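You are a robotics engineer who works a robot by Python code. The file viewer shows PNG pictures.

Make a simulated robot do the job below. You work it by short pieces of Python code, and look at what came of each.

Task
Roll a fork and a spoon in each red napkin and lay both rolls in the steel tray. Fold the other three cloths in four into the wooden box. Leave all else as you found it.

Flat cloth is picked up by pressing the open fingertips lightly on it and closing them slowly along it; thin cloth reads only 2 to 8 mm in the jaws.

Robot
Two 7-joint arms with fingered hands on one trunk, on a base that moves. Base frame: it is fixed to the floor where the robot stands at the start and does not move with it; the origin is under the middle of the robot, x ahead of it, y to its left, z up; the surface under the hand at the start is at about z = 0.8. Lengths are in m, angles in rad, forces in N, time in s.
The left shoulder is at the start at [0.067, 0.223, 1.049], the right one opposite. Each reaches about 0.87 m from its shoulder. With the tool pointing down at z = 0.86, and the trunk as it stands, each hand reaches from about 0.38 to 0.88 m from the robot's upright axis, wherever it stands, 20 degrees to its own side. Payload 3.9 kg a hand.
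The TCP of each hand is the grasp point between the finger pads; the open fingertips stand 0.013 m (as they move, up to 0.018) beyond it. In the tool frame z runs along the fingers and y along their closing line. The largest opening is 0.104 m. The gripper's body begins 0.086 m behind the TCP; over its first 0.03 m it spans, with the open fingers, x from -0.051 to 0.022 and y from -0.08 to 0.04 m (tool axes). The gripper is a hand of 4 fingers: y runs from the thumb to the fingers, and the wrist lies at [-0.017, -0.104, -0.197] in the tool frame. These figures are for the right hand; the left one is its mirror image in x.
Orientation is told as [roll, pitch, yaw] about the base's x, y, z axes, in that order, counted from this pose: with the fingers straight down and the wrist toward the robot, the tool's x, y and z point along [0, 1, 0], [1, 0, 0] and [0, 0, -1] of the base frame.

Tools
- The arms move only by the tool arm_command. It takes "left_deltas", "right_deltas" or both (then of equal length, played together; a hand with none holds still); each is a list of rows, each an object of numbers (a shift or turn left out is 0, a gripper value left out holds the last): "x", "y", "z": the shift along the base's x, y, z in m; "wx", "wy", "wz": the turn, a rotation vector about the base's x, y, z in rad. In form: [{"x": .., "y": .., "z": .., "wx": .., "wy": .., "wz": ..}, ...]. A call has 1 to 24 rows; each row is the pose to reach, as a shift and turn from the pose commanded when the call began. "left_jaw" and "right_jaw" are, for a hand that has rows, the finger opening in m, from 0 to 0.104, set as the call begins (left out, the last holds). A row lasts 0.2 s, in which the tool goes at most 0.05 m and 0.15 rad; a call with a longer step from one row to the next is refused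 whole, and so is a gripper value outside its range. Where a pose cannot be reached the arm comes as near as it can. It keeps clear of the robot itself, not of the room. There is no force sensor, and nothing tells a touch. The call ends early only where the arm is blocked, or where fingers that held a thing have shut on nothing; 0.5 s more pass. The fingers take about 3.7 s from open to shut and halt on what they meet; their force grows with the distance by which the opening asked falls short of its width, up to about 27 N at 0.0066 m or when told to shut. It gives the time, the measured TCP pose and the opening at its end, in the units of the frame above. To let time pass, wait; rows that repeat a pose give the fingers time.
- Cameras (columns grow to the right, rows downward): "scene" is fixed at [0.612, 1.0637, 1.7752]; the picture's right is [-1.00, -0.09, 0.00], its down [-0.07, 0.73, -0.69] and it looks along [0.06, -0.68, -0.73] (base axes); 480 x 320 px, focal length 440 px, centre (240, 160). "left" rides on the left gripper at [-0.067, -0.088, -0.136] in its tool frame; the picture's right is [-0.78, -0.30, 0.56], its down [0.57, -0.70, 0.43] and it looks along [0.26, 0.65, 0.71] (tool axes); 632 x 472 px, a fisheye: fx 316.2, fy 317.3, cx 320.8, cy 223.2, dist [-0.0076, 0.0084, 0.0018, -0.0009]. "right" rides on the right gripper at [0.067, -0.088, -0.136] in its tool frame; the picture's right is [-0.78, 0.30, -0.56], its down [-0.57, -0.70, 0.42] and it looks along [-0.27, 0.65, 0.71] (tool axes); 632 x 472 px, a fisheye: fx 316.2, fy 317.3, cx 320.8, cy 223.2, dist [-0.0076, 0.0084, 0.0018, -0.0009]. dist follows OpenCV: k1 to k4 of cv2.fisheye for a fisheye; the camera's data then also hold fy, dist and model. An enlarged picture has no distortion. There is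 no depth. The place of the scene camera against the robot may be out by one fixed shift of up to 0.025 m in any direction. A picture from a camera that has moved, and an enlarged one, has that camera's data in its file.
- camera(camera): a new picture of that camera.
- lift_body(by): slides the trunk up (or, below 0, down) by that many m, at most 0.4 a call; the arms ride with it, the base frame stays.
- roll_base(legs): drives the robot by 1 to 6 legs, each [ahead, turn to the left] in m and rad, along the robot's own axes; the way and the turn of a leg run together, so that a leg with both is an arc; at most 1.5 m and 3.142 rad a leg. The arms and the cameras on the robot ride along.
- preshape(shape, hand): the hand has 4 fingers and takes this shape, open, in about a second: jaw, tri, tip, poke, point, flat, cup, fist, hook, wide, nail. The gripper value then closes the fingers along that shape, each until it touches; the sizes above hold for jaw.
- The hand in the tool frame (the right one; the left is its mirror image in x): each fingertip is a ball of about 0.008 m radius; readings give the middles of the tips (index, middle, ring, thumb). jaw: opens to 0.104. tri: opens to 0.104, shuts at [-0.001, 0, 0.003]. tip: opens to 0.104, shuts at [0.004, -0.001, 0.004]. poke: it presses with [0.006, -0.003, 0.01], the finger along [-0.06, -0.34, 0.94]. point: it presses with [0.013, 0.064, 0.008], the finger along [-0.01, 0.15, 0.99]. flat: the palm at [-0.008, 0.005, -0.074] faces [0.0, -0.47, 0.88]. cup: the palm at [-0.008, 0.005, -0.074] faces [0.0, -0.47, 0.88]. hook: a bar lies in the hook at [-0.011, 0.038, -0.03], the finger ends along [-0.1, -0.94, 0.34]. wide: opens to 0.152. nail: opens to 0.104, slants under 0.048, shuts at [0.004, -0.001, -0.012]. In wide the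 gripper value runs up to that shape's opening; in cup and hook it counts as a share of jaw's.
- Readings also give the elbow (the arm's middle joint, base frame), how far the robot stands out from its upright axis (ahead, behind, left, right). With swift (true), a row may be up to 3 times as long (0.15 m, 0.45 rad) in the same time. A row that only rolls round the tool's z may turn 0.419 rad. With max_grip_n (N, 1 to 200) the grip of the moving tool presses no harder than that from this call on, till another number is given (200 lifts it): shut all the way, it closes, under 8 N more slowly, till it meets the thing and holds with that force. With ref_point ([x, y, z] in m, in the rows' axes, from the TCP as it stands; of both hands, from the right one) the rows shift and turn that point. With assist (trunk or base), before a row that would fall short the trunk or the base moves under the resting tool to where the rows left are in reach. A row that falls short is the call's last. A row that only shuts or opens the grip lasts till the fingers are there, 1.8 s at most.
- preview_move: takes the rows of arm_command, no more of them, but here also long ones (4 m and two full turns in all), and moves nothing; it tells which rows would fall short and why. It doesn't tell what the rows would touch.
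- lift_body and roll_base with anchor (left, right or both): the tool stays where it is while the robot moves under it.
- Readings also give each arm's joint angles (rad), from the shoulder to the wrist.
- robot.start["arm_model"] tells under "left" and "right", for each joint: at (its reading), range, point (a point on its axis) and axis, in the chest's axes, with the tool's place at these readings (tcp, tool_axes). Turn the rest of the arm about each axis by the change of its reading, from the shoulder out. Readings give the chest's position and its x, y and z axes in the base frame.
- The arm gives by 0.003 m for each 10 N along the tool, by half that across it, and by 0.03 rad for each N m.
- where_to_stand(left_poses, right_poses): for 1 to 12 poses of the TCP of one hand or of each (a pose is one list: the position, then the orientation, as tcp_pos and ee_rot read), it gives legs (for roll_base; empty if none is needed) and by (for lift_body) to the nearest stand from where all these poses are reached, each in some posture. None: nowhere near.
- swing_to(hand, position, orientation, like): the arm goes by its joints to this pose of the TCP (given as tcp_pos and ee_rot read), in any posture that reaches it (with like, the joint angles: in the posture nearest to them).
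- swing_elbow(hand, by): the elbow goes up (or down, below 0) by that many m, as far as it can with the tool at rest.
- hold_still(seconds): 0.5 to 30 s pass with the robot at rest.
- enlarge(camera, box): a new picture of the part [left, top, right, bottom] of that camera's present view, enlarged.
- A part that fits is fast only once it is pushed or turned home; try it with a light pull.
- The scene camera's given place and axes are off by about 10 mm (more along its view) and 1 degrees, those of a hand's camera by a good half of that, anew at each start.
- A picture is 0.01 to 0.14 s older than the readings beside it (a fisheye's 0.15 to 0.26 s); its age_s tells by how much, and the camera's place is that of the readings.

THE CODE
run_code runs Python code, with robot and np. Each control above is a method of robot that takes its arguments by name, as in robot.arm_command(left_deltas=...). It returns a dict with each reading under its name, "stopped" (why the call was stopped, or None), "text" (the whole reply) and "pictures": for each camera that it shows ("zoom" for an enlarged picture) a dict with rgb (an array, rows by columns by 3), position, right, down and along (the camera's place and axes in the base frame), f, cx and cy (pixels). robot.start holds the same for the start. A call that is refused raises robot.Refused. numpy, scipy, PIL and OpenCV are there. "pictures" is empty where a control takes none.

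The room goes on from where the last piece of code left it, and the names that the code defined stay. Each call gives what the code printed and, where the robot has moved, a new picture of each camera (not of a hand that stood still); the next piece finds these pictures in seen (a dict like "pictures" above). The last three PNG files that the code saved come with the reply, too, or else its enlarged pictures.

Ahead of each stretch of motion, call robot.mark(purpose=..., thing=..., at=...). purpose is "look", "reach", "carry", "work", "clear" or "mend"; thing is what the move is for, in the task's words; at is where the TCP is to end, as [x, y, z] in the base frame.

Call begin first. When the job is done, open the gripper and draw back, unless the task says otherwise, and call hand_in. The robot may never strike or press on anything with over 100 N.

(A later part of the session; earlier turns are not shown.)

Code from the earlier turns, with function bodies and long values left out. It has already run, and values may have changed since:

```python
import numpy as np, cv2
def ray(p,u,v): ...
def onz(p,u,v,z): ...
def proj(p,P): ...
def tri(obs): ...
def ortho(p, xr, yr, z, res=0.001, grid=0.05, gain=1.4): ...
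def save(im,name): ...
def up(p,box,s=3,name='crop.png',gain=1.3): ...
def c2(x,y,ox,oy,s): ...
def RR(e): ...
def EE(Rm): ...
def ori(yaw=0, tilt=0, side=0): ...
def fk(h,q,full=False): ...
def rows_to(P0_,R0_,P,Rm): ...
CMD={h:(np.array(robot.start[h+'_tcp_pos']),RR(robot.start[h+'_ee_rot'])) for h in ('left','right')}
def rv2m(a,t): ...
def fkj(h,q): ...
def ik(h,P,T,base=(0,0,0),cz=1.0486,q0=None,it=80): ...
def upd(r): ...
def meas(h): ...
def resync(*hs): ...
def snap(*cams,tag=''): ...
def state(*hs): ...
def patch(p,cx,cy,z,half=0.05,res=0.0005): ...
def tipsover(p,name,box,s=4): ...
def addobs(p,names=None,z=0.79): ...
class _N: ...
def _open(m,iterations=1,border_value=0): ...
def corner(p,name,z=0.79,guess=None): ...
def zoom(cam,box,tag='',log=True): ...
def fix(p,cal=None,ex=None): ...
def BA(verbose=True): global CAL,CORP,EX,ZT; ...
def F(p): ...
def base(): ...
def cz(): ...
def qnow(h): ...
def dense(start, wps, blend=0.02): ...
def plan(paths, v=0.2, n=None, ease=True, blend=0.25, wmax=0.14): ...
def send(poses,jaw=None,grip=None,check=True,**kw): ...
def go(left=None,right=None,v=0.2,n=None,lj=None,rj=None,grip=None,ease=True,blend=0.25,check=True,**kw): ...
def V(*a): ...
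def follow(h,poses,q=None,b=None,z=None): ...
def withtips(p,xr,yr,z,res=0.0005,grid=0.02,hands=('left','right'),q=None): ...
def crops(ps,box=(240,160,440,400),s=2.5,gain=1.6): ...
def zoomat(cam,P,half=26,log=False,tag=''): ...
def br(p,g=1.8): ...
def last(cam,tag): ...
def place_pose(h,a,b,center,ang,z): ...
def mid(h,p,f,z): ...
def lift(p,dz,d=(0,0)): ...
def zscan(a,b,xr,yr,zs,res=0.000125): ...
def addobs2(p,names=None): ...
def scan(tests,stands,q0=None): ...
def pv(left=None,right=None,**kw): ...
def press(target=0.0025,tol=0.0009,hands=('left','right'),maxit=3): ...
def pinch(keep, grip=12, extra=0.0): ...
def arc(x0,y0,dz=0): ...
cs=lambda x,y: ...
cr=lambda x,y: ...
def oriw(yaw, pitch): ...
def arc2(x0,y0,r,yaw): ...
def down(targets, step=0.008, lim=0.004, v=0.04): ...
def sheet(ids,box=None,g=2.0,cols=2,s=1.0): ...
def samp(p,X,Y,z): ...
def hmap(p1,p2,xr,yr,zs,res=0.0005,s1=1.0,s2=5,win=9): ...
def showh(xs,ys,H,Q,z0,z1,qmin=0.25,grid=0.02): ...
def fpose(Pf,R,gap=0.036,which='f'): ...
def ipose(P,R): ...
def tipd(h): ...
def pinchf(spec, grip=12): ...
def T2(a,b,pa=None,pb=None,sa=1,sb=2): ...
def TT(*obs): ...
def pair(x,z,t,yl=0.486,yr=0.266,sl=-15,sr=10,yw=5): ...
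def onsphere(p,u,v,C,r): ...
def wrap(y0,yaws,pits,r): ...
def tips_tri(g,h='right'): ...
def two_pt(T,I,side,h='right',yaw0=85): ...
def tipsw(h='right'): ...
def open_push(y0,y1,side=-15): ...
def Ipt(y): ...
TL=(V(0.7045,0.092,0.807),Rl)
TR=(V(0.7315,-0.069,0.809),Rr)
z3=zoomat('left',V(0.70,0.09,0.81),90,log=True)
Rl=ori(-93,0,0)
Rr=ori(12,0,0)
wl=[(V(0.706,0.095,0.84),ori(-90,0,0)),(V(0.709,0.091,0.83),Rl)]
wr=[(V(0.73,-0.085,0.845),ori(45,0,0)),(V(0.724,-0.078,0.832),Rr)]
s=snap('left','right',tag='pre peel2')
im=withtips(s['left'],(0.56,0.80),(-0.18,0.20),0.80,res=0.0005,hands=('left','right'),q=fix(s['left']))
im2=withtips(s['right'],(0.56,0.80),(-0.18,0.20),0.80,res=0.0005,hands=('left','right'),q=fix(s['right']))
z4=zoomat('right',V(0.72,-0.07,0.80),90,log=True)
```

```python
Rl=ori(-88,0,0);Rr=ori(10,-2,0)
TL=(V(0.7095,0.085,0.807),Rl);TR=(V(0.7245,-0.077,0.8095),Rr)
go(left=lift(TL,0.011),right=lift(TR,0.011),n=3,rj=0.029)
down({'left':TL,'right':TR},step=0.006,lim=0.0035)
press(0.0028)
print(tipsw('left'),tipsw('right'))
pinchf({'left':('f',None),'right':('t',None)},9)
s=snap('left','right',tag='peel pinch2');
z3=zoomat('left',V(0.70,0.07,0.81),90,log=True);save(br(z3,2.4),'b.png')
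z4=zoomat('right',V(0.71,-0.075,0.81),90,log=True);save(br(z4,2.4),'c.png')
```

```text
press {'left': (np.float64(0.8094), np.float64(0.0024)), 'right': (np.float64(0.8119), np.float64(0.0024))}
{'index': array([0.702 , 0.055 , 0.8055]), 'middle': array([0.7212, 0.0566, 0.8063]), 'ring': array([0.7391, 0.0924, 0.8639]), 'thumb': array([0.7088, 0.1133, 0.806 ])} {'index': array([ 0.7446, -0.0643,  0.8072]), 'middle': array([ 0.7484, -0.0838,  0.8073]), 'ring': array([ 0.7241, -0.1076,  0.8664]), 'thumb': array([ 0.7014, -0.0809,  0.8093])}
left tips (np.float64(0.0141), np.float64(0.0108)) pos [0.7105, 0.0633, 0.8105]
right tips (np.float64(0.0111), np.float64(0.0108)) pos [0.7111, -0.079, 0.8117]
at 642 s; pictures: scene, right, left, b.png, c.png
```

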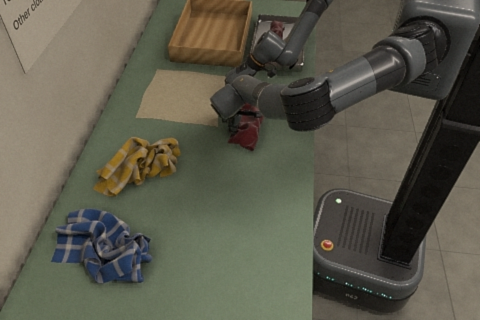

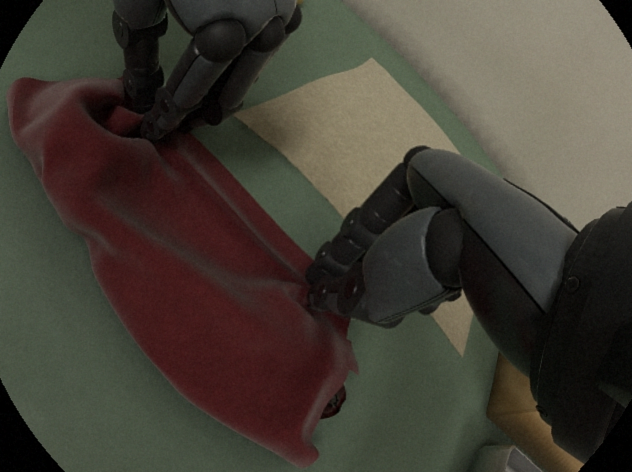

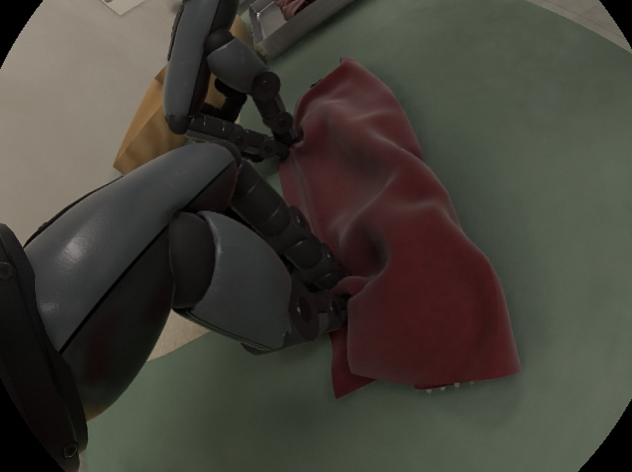

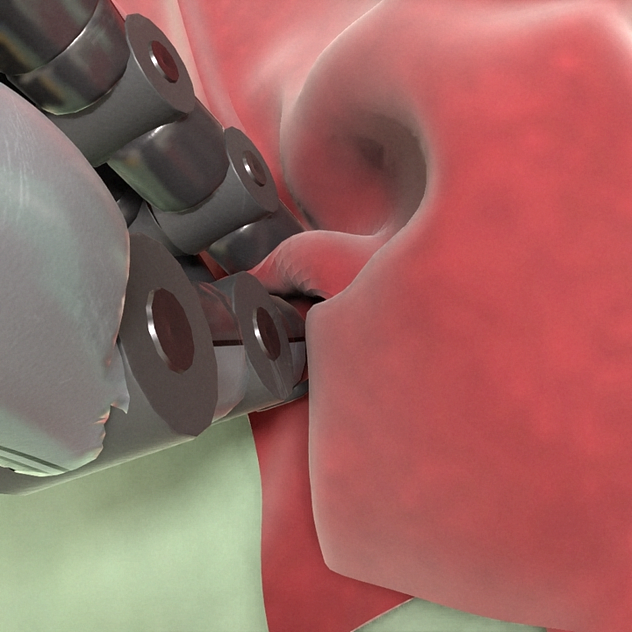

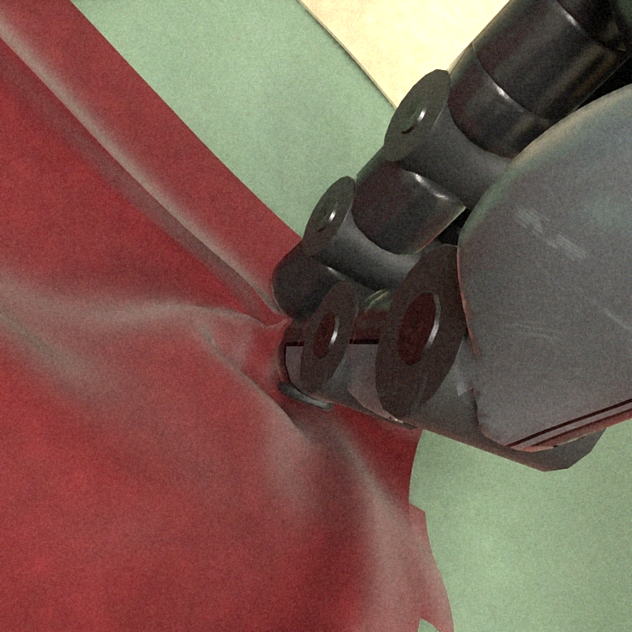

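```python
L=CMD['left'];Rr_=CMD['right']
go(left=[(L[0]+V(0,0.0,0.02),L[1]),(L[0]+V(-0.015,0.002,0.055),ori(-75,0,0))],right=[lift(Rr_,0.02),(Rr_[0]+V(-0.02,0,0.055),ori(15,0,0))],n=7,lj=0,rj=0,grip=18)
print(tipd('left'),tipd('right'))
s=snap('left','right',tag='peel lift2');
z3=zoomat('scene',V(0.68,0.08,0.82),30,log=True);save(br(z3,2.0),'a.png')
save(br(s['left'],1.9),'b.png');save(br(s['right'],1.9),'c.png')
```

```text
(np.float64(0.0141), np.float64(0.0099)) (np.float64(0.007), np.float64(0.0086))
at 647 s; pictures: scene, right, left, a.png, b.png, c.png
```

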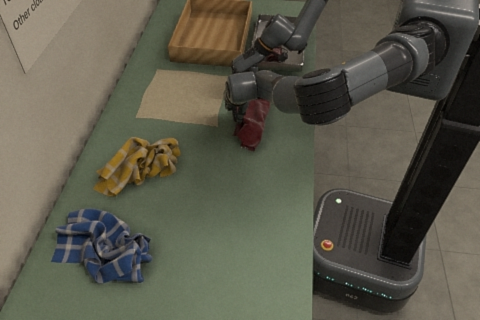

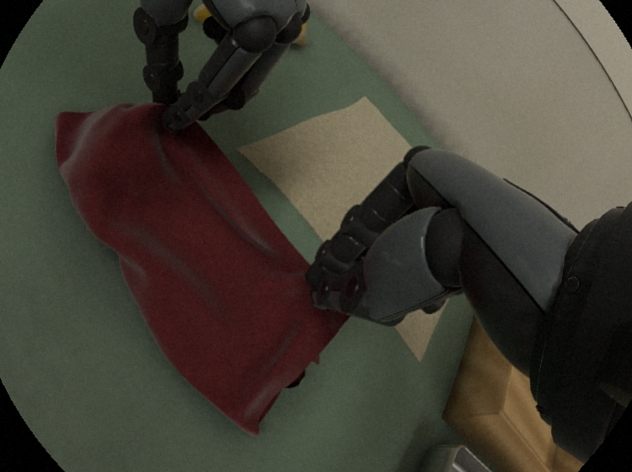

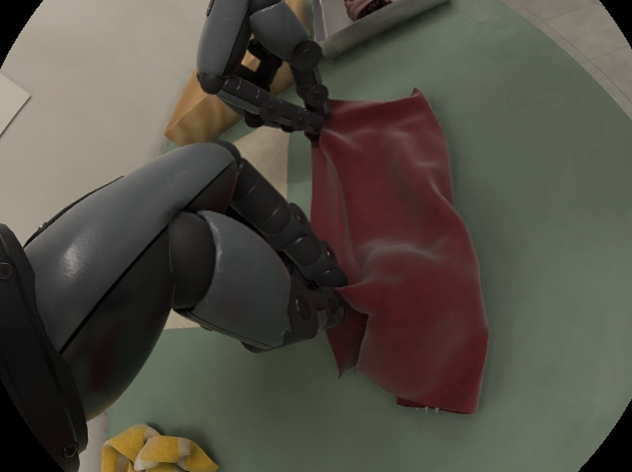

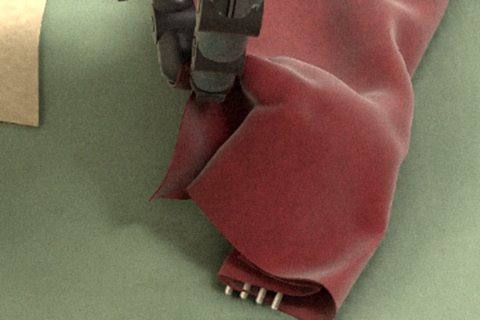

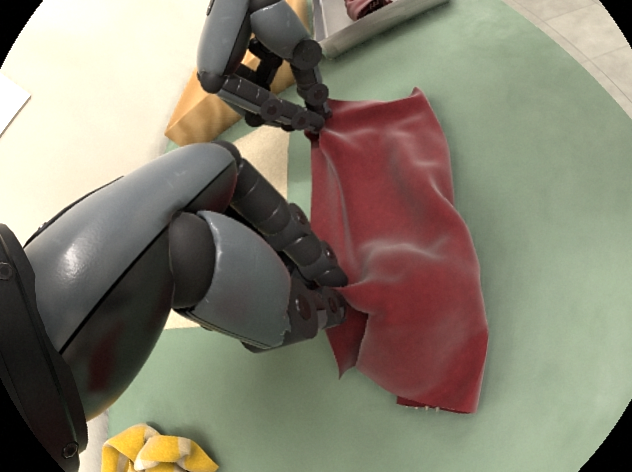

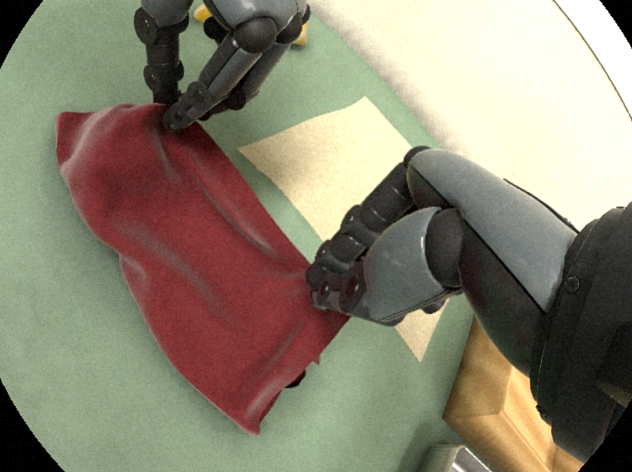

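```python
wl=[(V(0.645,0.067,0.893),ori(-70,5,0)),(V(0.58,0.069,0.882),ori(-68,8,0)),(V(0.535,0.07,0.84),ori(-68,8,0))]
wr=[(V(0.635,-0.08,0.893),ori(20,5,0)),(V(0.57,-0.08,0.882),ori(25,5,0)),(V(0.525,-0.08,0.84),ori(30,5,0))]
go(left=wl,right=wr,v=0.08)
print(tipd('left'),tipd('right'))
s=snap('left','right',tag='peeled');
z3=zoomat('scene',V(0.63,0.03,0.82),44,log=True);save(br(z3,2.0),'a.png')
im=withtips(s['left'],(0.48,0.78),(-0.18,0.20),0.803,res=0.0006,hands=('left','right'),q=fix(s['left']))
im2=withtips(s['right'],(0.48,0.78),(-0.18,0.20),0.803,res=0.0006,hands=('left','right'),q=fix(s['right']));save(br({'rgb':np.hstack([im,im2])},1.3),'b.png')
```

```text
(np.float64(0.0141), np.float64(0.0099)) (np.float64(0.006), np.float64(0.009))
at 653 s; pictures: scene, right, left, a.png, b.png
```

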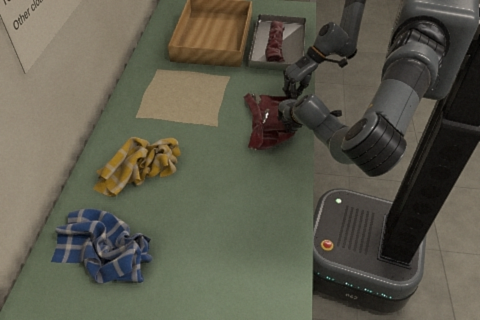

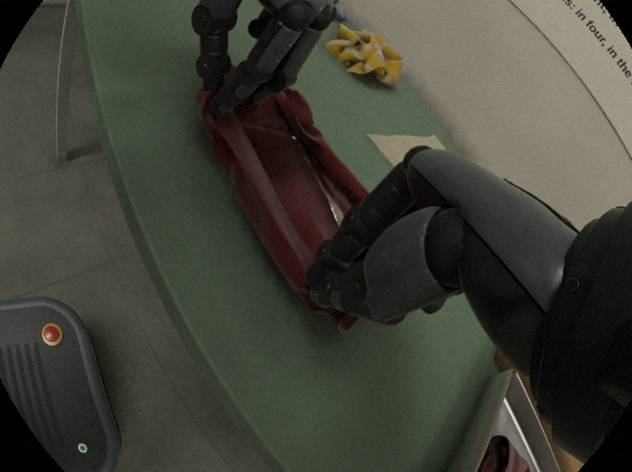

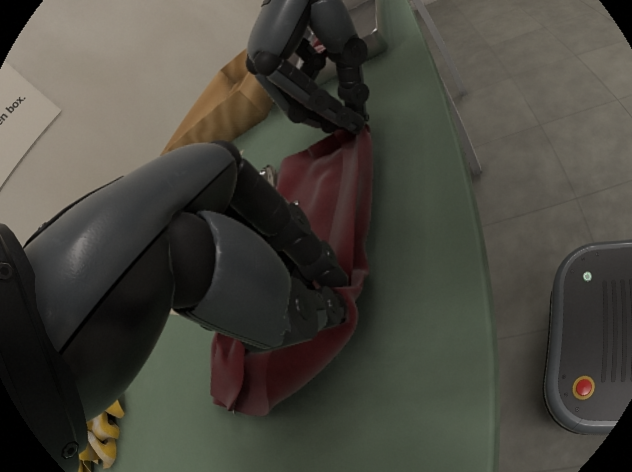

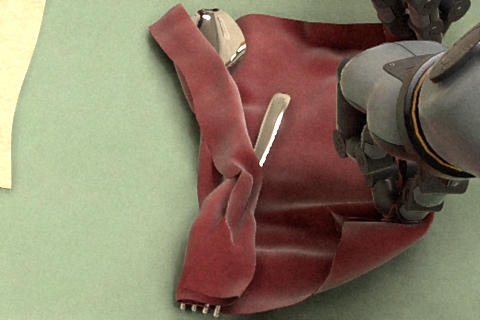

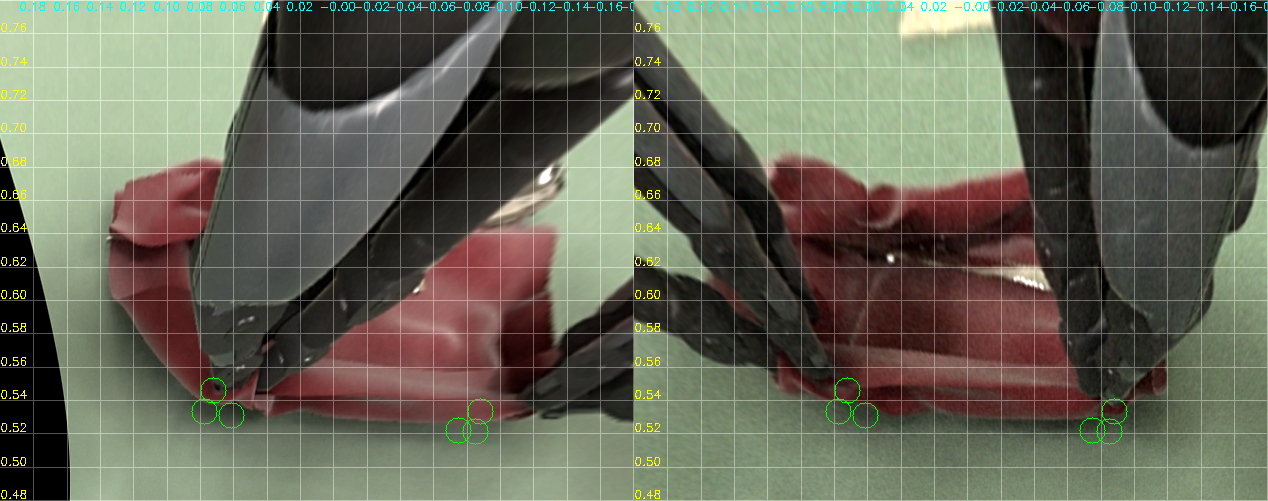

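```python
go(right=(V(0.512,-0.088,0.814),ori(28,0,0)),v=0.06)
go(right=lift(CMD['right'],0.004),n=4,rj=0.026,ease=False,grip=200)
robot.mark(purpose='reach',thing='second red napkin: inner flap',at=[0.70,-0.105,0.81])
go(right=[(V(0.515,-0.09,0.86),ori(28,0,0)),(V(0.62,-0.11,0.875),ori(25,0,0)),(V(0.70,-0.115,0.85),ori(20,0,0))],v=0.12,rj=0.028)
s=snap('left','right',tag='pre flapB3');
z3=zoomat('scene',V(0.63,0.0,0.82),44,log=True);save(br(z3,2.0),'a.png')
im2=withtips(s['right'],(0.48,0.78),(-0.18,0.20),0.803,res=0.0005,hands=('left','right'),q=fix(s['right']));save(br({'rgb':im2},1.3),'b.png')
z4=zoomat('right',V(0.68,-0.10,0.805),80,log=True);save(br(z4,2.4),'c.png')
```

```text
at 658 s; pictures: scene, right, a.png, b.png, c.png
```

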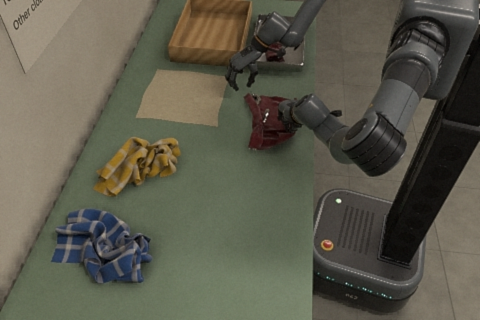

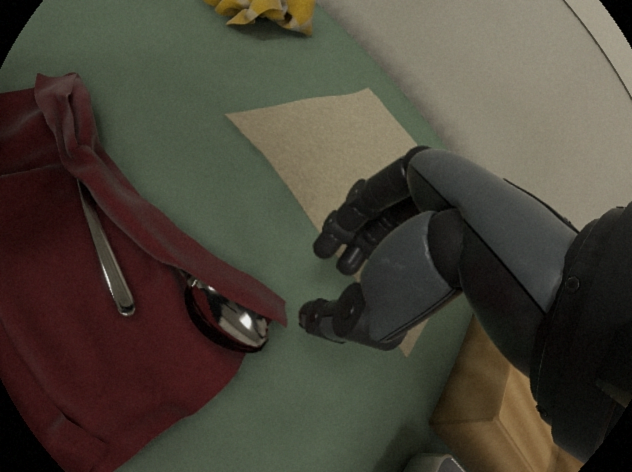

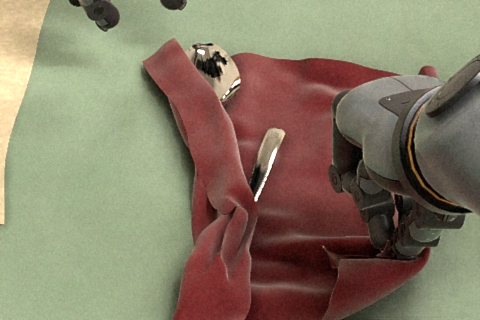

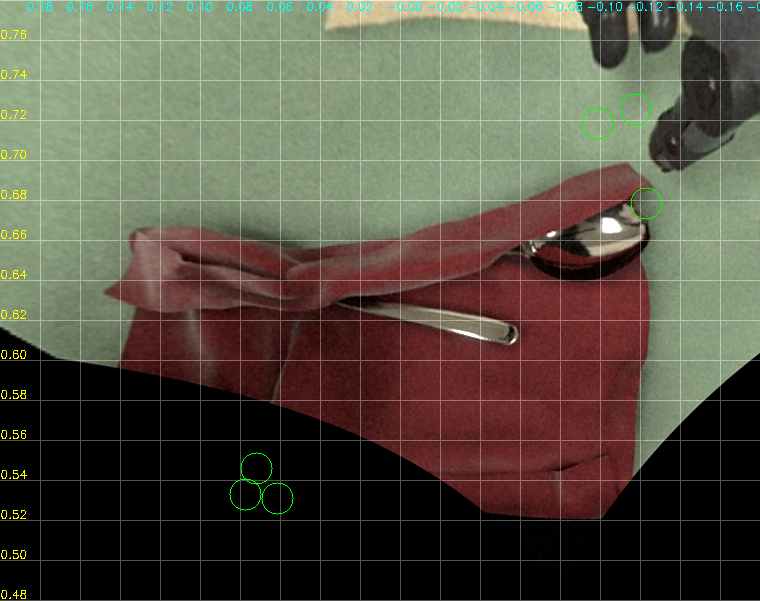

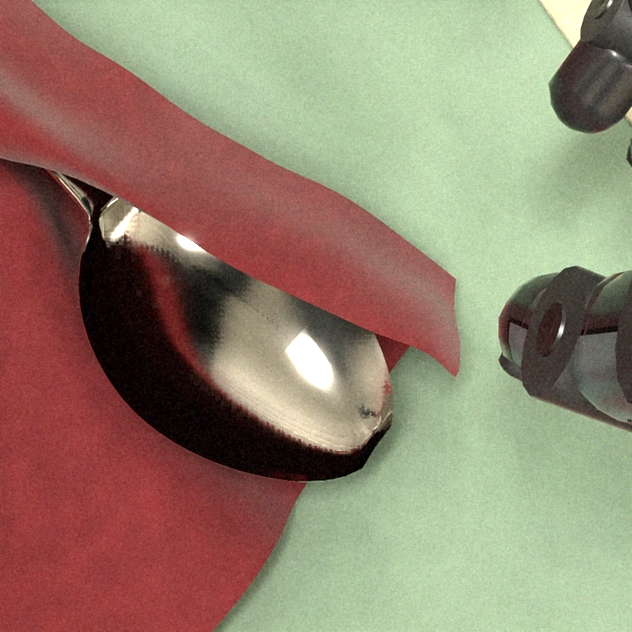

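```python
print('bowl tip',TT((z4,388,425),(z3,196,44)), np.round(onz(fix(z4),385,432,0.807),4),'neck',np.round(onz(fix(z4),95,205,0.808),4))
robot.mark(purpose='work',thing='spoon: push it into the second napkin',at=[0.658,-0.105,0.816])
Rr=ori(-8,0,0)
go(right=[(V(0.68,-0.145,0.845),ori(5,0,0)),(V(0.663,-0.146,0.817),Rr)],n=7,rj=0.005)
print(tipsw())
s=snap('right',tag='pre spoon push')
z4=zoomat('right',V(0.665,-0.11,0.805),80,log=True);save(br(z4,2.4),'c.png')
im2=withtips(s['right'],(0.58,0.74),(-0.18,0.04),0.807,res=0.0003,hands=('right',),q=fix(s['right']));save(br({'rgb':im2},1.3),'b.png')
z3=zoomat('scene',V(0.66,-0.10,0.81),20,log=True);save(br(z3,2.0),'a.png')
```

```text
bowl tip (array([ 0.6649, -0.1222,  0.8099]), [0.0006, 0.0006]) [ 0.6656 -0.1235  0.807 ] neck [ 0.652  -0.0618  0.808 ]
{'index': array([ 0.6743, -0.1387,  0.8126]), 'middle': array([ 0.6714, -0.157 ,  0.8125]), 'ring': array([ 0.6515, -0.1747,  0.87  ]), 'thumb': array([ 0.652 , -0.1434,  0.8134])}
at 661 s; pictures: scene, right, c.png, b.png, a.png
```

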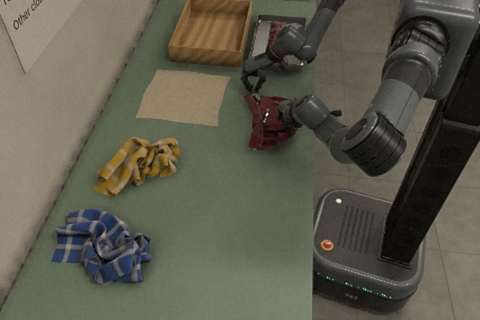

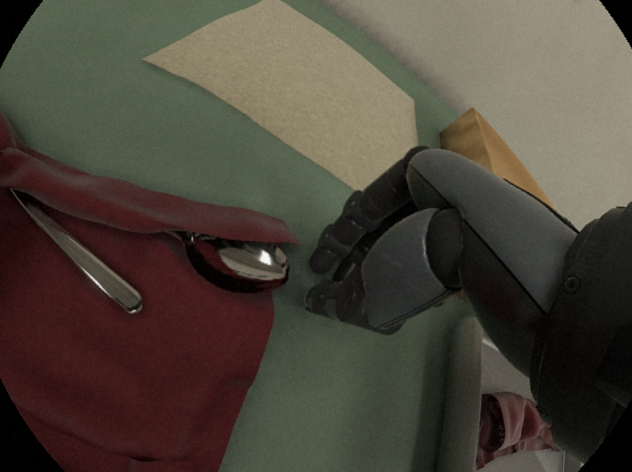

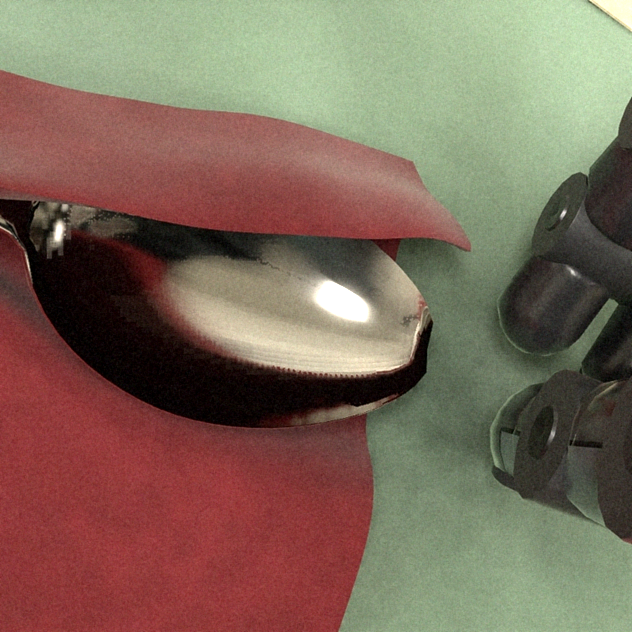

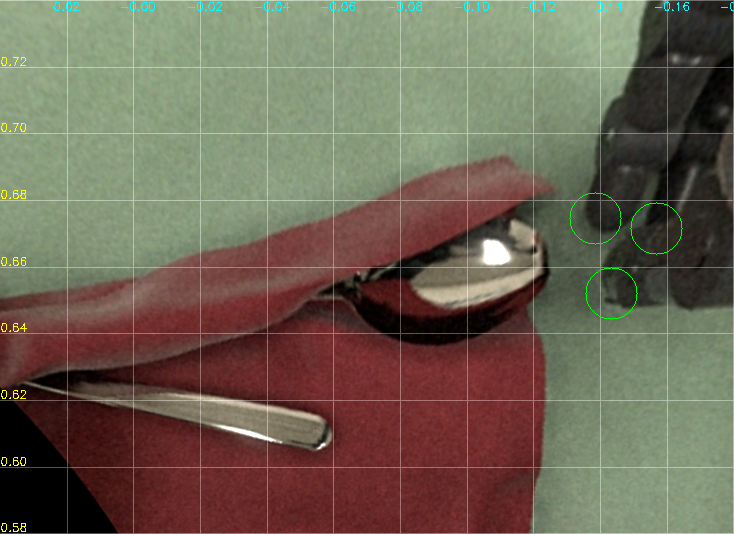

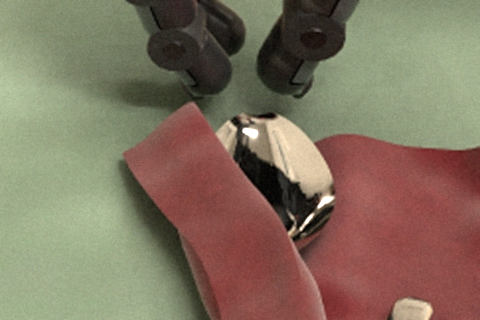

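```python
go(right=[(V(0.6515,-0.142,0.8155),Rr),(V(0.650,-0.135,0.8155),Rr),(V(0.6445,-0.105,0.8155),Rr)],v=0.035)
print(tipsw())
s=snap('right',tag='spoon pushed')
im2=withtips(s['right'],(0.48,0.78),(-0.18,0.20),0.803,res=0.0005,hands=('left','right'),q=fix(s['right']));save(br({'rgb':im2},1.3),'b.png')
z3=zoomat('scene',V(0.64,0.0,0.81),44,log=True);save(br(z3,2.0),'a.png')
```

```text
{'index': array([ 0.6556, -0.0982,  0.8113]), 'middle': array([ 0.6525, -0.1164,  0.8112]), 'ring': array([ 0.6325, -0.134 ,  0.8687]), 'thumb': array([ 0.6332, -0.1027,  0.8121])}
at 666 s; pictures: scene, right, b.png, a.png
```

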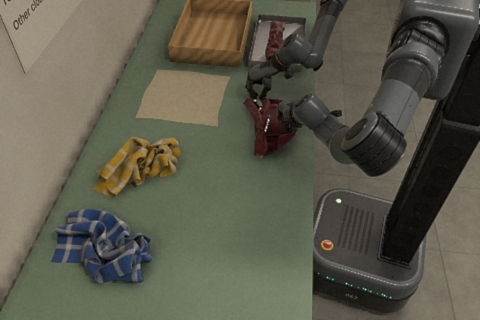

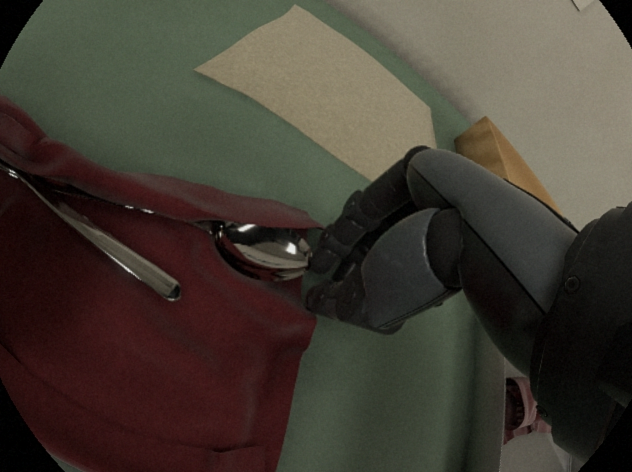

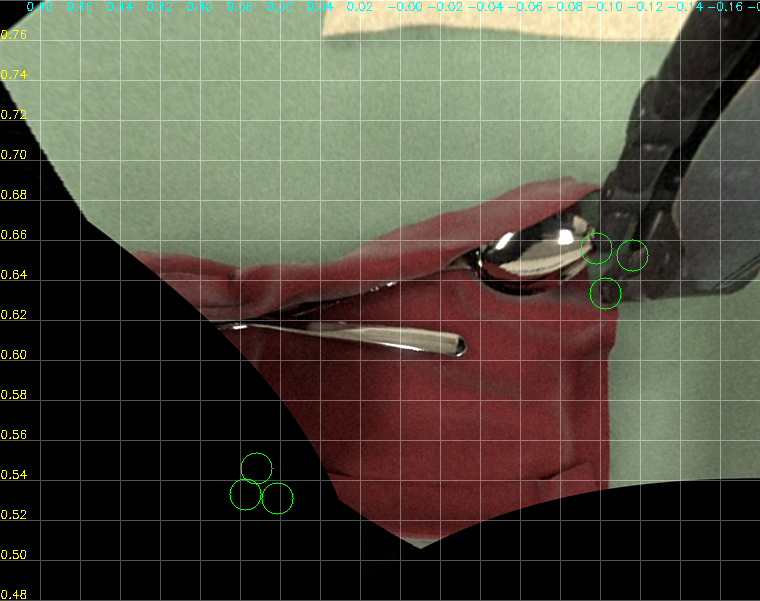

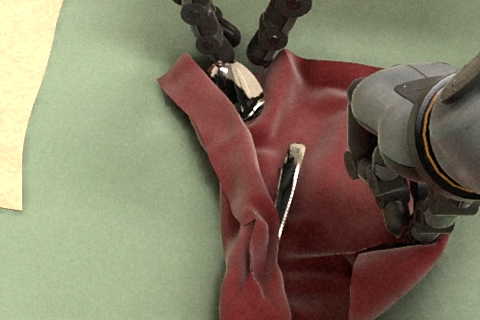

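```python
robot.mark(purpose='reach',thing='second red napkin: tail corner',at=[0.515,-0.075,0.81])
P,Rm=CMD['right']
go(right=[(P+V(0,-0.008,0.012),Rm),(V(0.62,-0.115,0.855),ori(5,0,0)),(V(0.53,-0.09,0.85),ori(18,0,0)),(V(0.515,-0.083,0.835),ori(20,0,0))],v=0.1,rj=0.026)
s=snap('right','left',tag='pre rewrap')
im2=withtips(s['right'],(0.46,0.72),(-0.16,0.20),0.802,res=0.0005,hands=('left','right'),q=fix(s['right']));save(br({'rgb':im2},1.3),'b.png')
z4=zoomat('right',V(0.53,-0.07,0.80),100,log=True);save(br(z4,2.4),'c.png')
z3=zoomat('left',V(0.53,-0.06,0.80),50,log=True);save(br(z3,2.4),'a.png')
```

```text
at 669 s; pictures: scene, right, b.png, c.png, a.png
```

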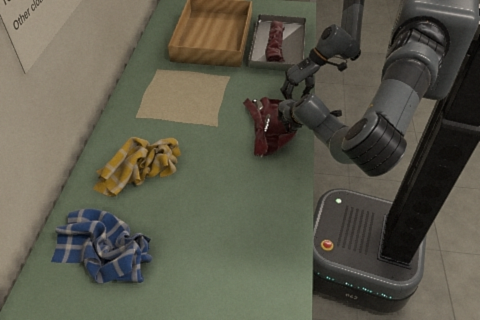

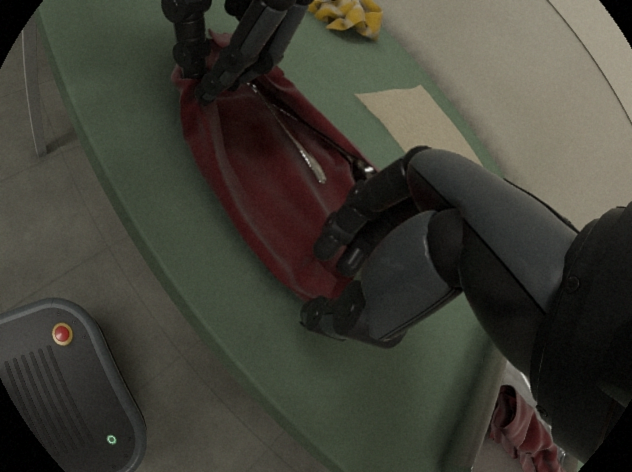

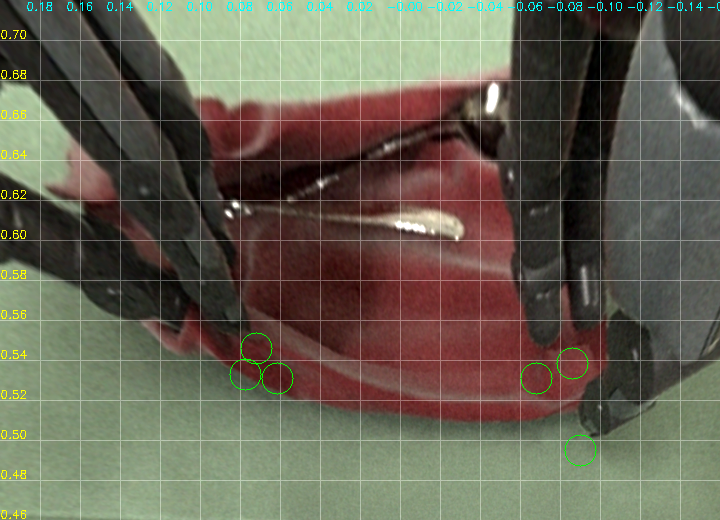

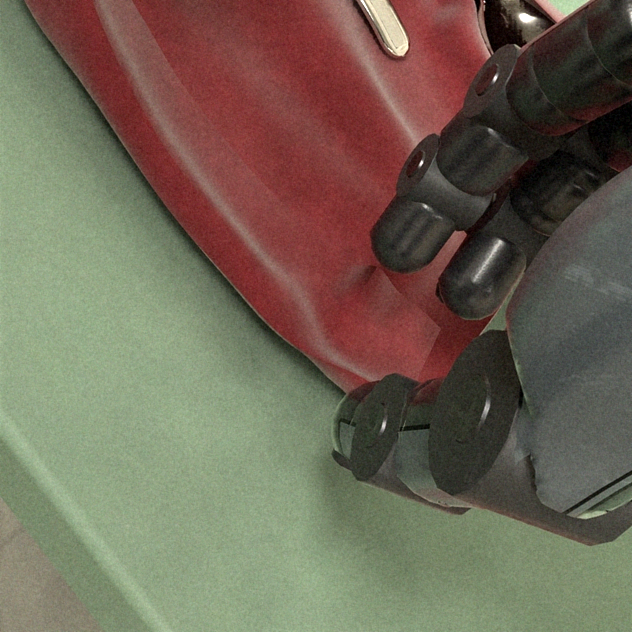

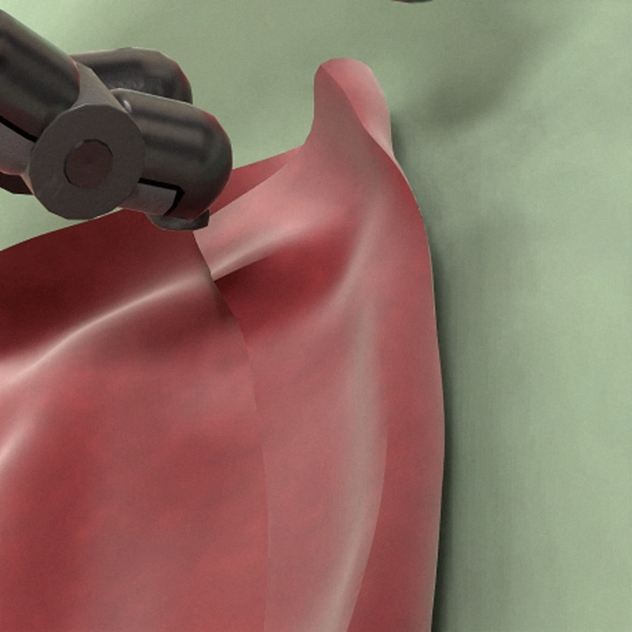

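```python
Rr=ori(14,0,0);TR=(V(0.5125,-0.075,0.8095),Rr)
go(right=lift(TR,0.012),n=3)
down({'right':TR},step=0.006,lim=0.0035)
print(meas('right')[0]-CMD['right'][0])
pinchf({'right':('f',None)},10)
robot.mark(purpose='work',thing='second red napkin: wrap it over the fork and spoon',at=[0.735,-0.06,0.815])
wl=[(V(0.537,0.075,0.856),ori(-68,8,0)),(V(0.565,0.085,0.888),ori(-66,5,0)),(V(0.61,0.092,0.903),ori(-62,0,0))]
wr=[(V(0.538,-0.07,0.852),ori(16,4,0)),(V(0.575,-0.066,0.892),ori(16,2,0)),(V(0.628,-0.062,0.908),ori(14,0,0))]
go(left=wl,right=wr,v=0.06,lj=0,rj=0,grip=18)
print(tipd('left'),tipd('right'))
s=snap('left','right',tag='apex B3');
z3=zoomat('scene',V(0.64,0.05,0.83),44,log=True);save(br(z3,2.0),'a.png')
save(br(s['left'],1.9),'b.png');save(br(s['right'],1.9),'c.png')
```

```text
[0.0001 0.0005 0.0028]
right tips (np.float64(0.0137), np.float64(0.0127)) pos [0.5238, -0.0712, 0.8132]
(np.float64(0.0141), np.float64(0.0099)) (np.float64(0.0078), np.float64(0.0097))
at 679 s; pictures: scene, right, left, a.png, b.png, c.png
```

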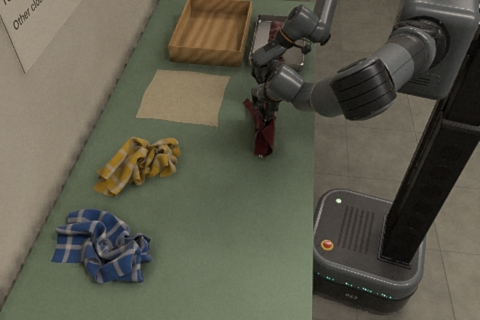

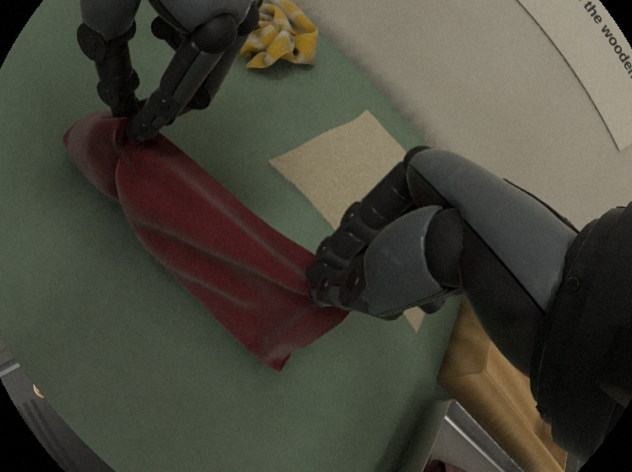

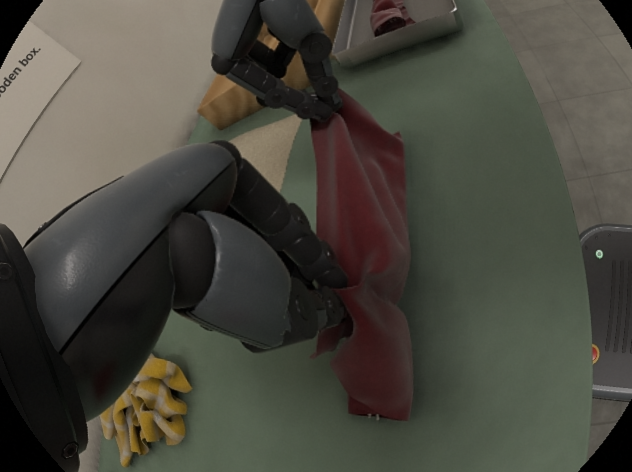

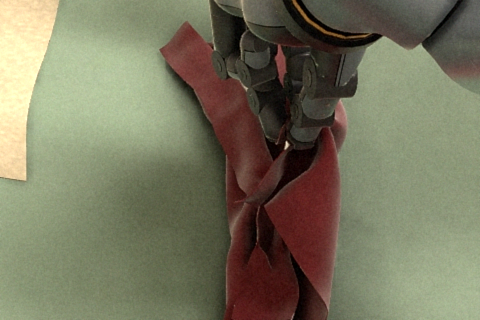

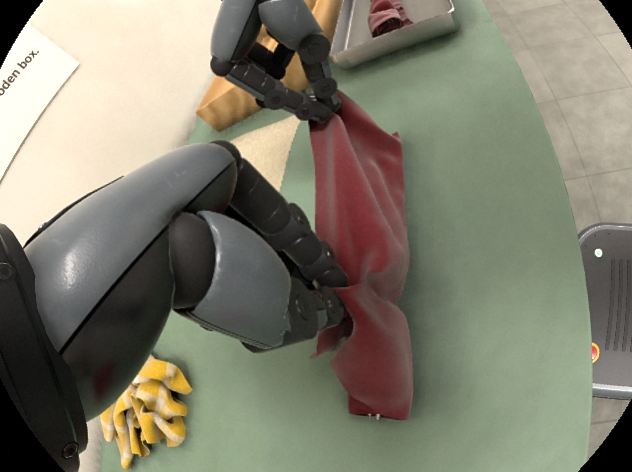

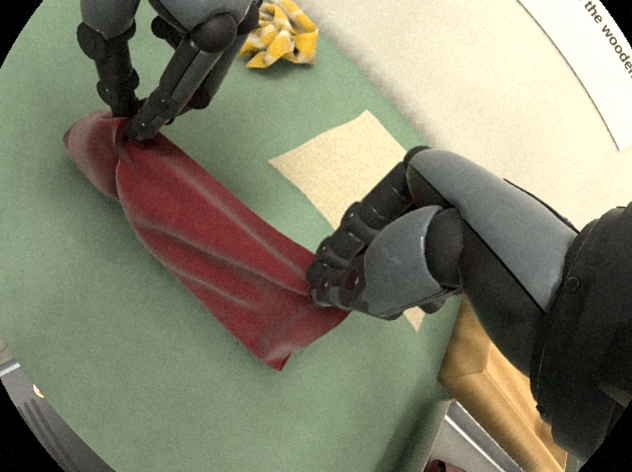

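```python
def both_ortho(xr,yr,z,res=0.0006,g=1.3,s_=None):
    s_=s_ or s
    ims=[withtips(s_[h],xr,yr,z,res=res,hands=('left','right'),q=fix(s_[h])) for h in ('left','right')]
    return br({'rgb':np.hstack(ims) if (yr[1]-yr[0])<1.4*(xr[1]-xr[0]) else np.vstack(ims)},g)
im0=both_ortho((0.56,0.76),(-0.14,0.20),0.805)
go(left=[(V(0.64,0.094,0.912),ori(-60,0,0)),(V(0.668,0.096,0.905),ori(-58,0,0))],right=[(V(0.655,-0.06,0.916),ori(14,0,0)),(V(0.69,-0.058,0.905),ori(14,0,0))],v=0.05)
s=snap('left','right',tag='over B3');
im1=both_ortho((0.56,0.76),(-0.14,0.20),0.805)
save(np.hstack([im0,im1]),'b.png')
z3=zoomat('scene',V(0.65,0.06,0.83),44,log=True);save(br(z3,2.0),'a.png');print(tipd('left'),tipd('right'))
```

```text
(np.float64(0.0141), np.float64(0.0099)) (np.float64(0.0078), np.float64(0.0097))
at 684 s; pictures: scene, right, left, b.png, a.png
```

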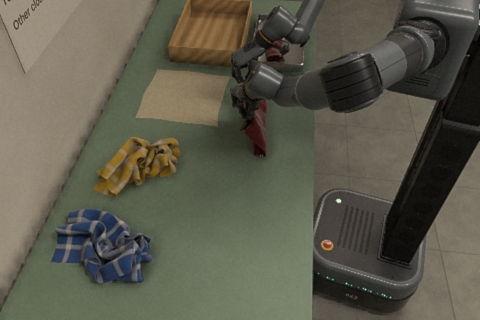

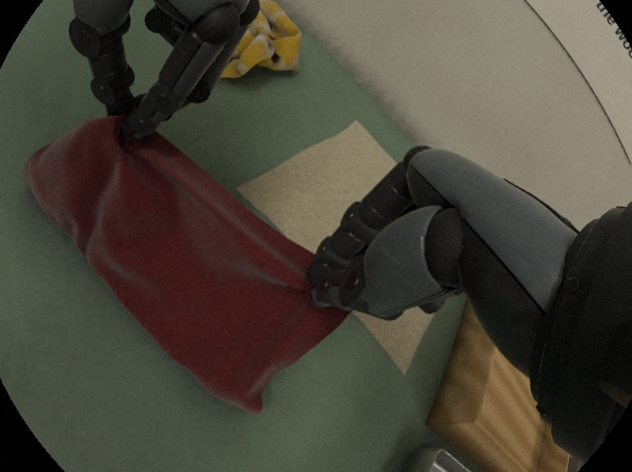

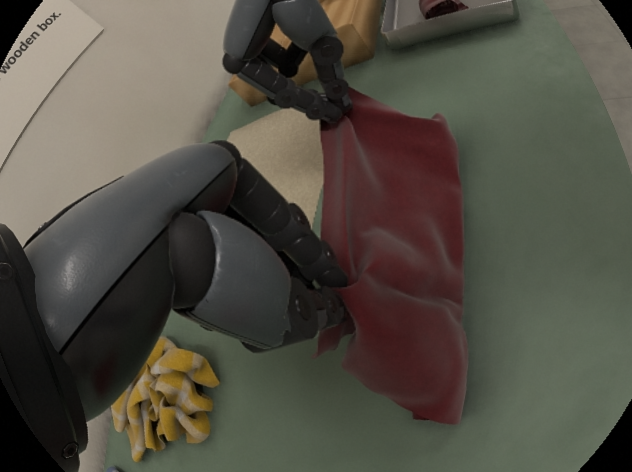

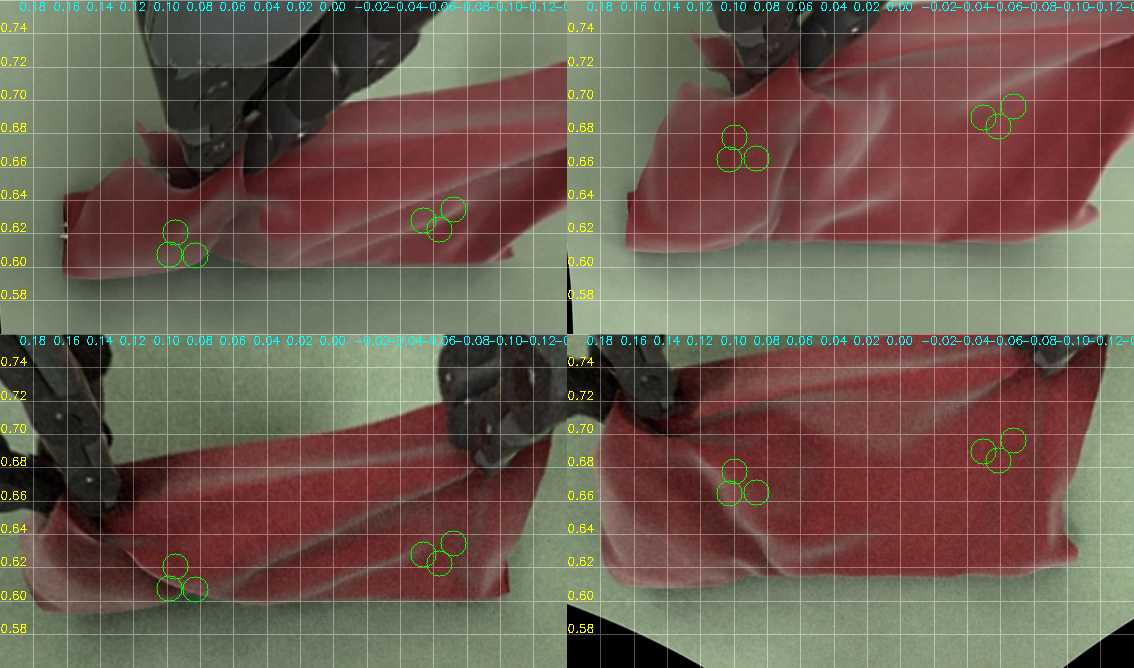

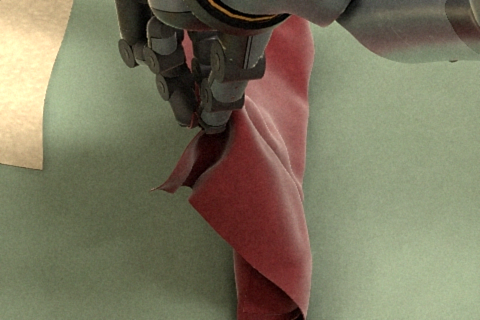

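```python
go(left=[(V(0.695,0.098,0.885),ori(-55,0,0)),(V(0.712,0.10,0.855),ori(-52,0,0))],right=[(V(0.73,-0.058,0.893),ori(14,0,0)),(V(0.754,-0.058,0.858),ori(14,0,0))],v=0.05)
s=snap('left','right',tag='over B3b');
save(both_ortho((0.56,0.78),(-0.14,0.20),0.805),'b.png')
z4=zoomat('right',V(0.66,-0.09,0.81),80,log=True);save(br(z4,2.4),'c.png')
z3=zoomat('scene',V(0.65,0.12,0.82),30,log=True);save(br(z3,2.0),'a.png');print(tipd('left'),tipd('right'))
```

```text
(np.float64(0.0141), np.float64(0.0099)) (np.float64(0.0078), np.float64(0.0097))
at 688 s; pictures: scene, right, left, b.png, c.png, a.png
```

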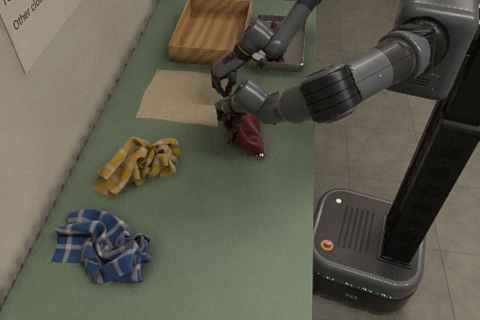

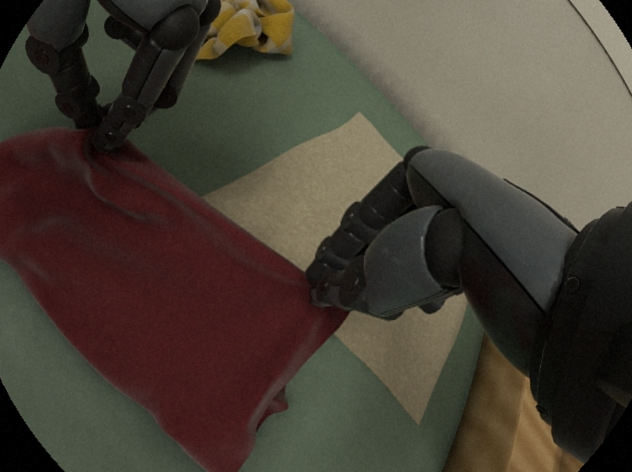

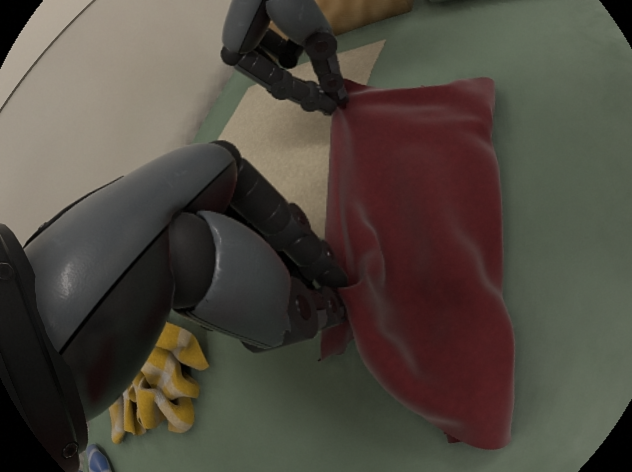

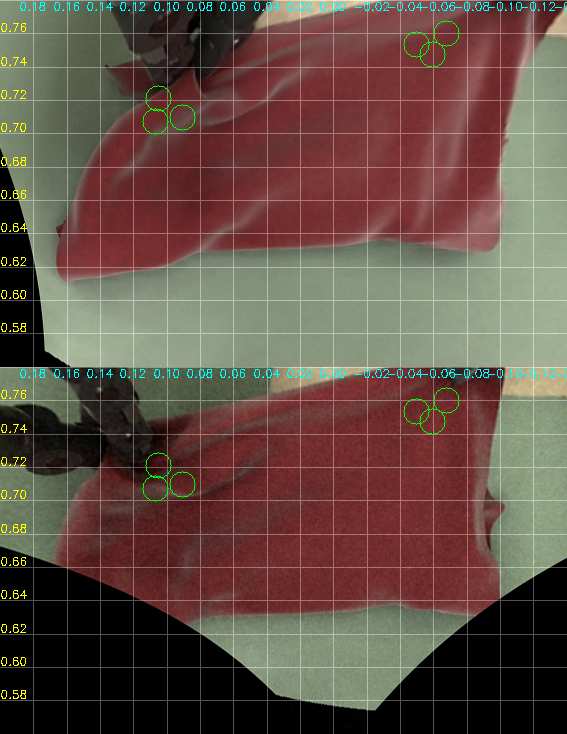

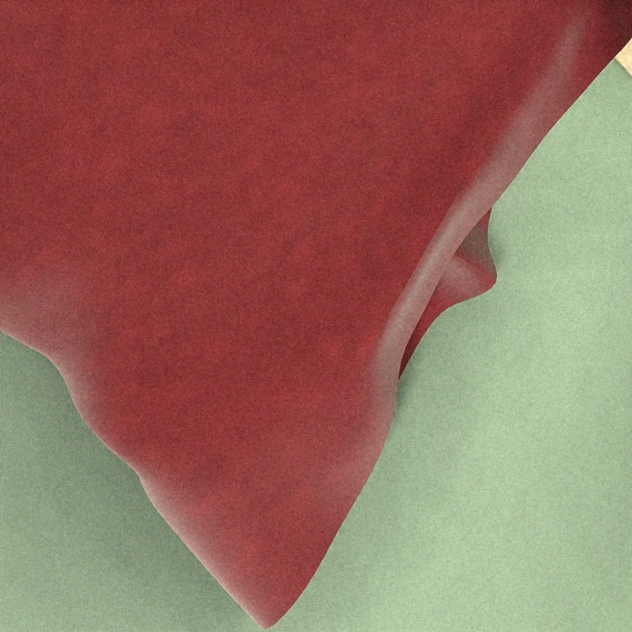

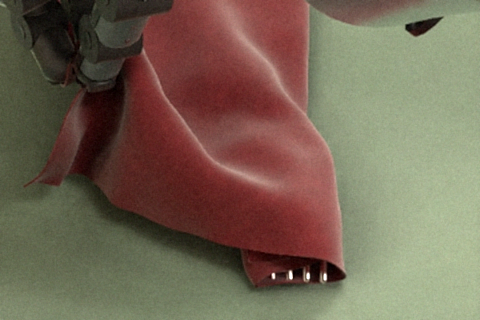

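```python
go(left=[(V(0.713,0.101,0.835),ori(-50,0,0)),(V(0.709,0.102,0.817),ori(-50,0,0))],right=[(V(0.759,-0.058,0.838),ori(14,0,0)),(V(0.756,-0.058,0.819),ori(14,0,0))],v=0.05)
robot.mark(purpose='clear',thing='second red napkin tail',at=[0.665,-0.065,0.86])
go(left=lift(CMD['left'],0.004),right=lift(CMD['right'],0.004),n=4,lj=0.028,rj=0.028,ease=False,grip=200)
robot.mark(purpose='reach',thing='second red napkin roll: both ends',at=[0.665,-0.068,0.812])
go(left=[lift(CMD['left'],0.04),(V(0.645,0.135,0.868),ori(-20,0,0))],right=[lift(CMD['right'],0.04),(V(0.668,-0.075,0.868),ori(14,0,0))],n=10,lj=0.05,rj=0.072)
s=snap('left','right',tag='B rewrapped');
save(both_ortho((0.56,0.82),(-0.14,0.20),0.805),'b.png')
z4=zoomat('right',V(0.68,-0.06,0.81),110,log=True);save(br(z4,2.4),'c.png')
z3=zoomat('left',V(0.65,0.12,0.81),110,log=True);save(br(z3,2.2),'a.png')
```

```text
at 694 s; pictures: scene, right, left, b.png, c.png, a.png
```

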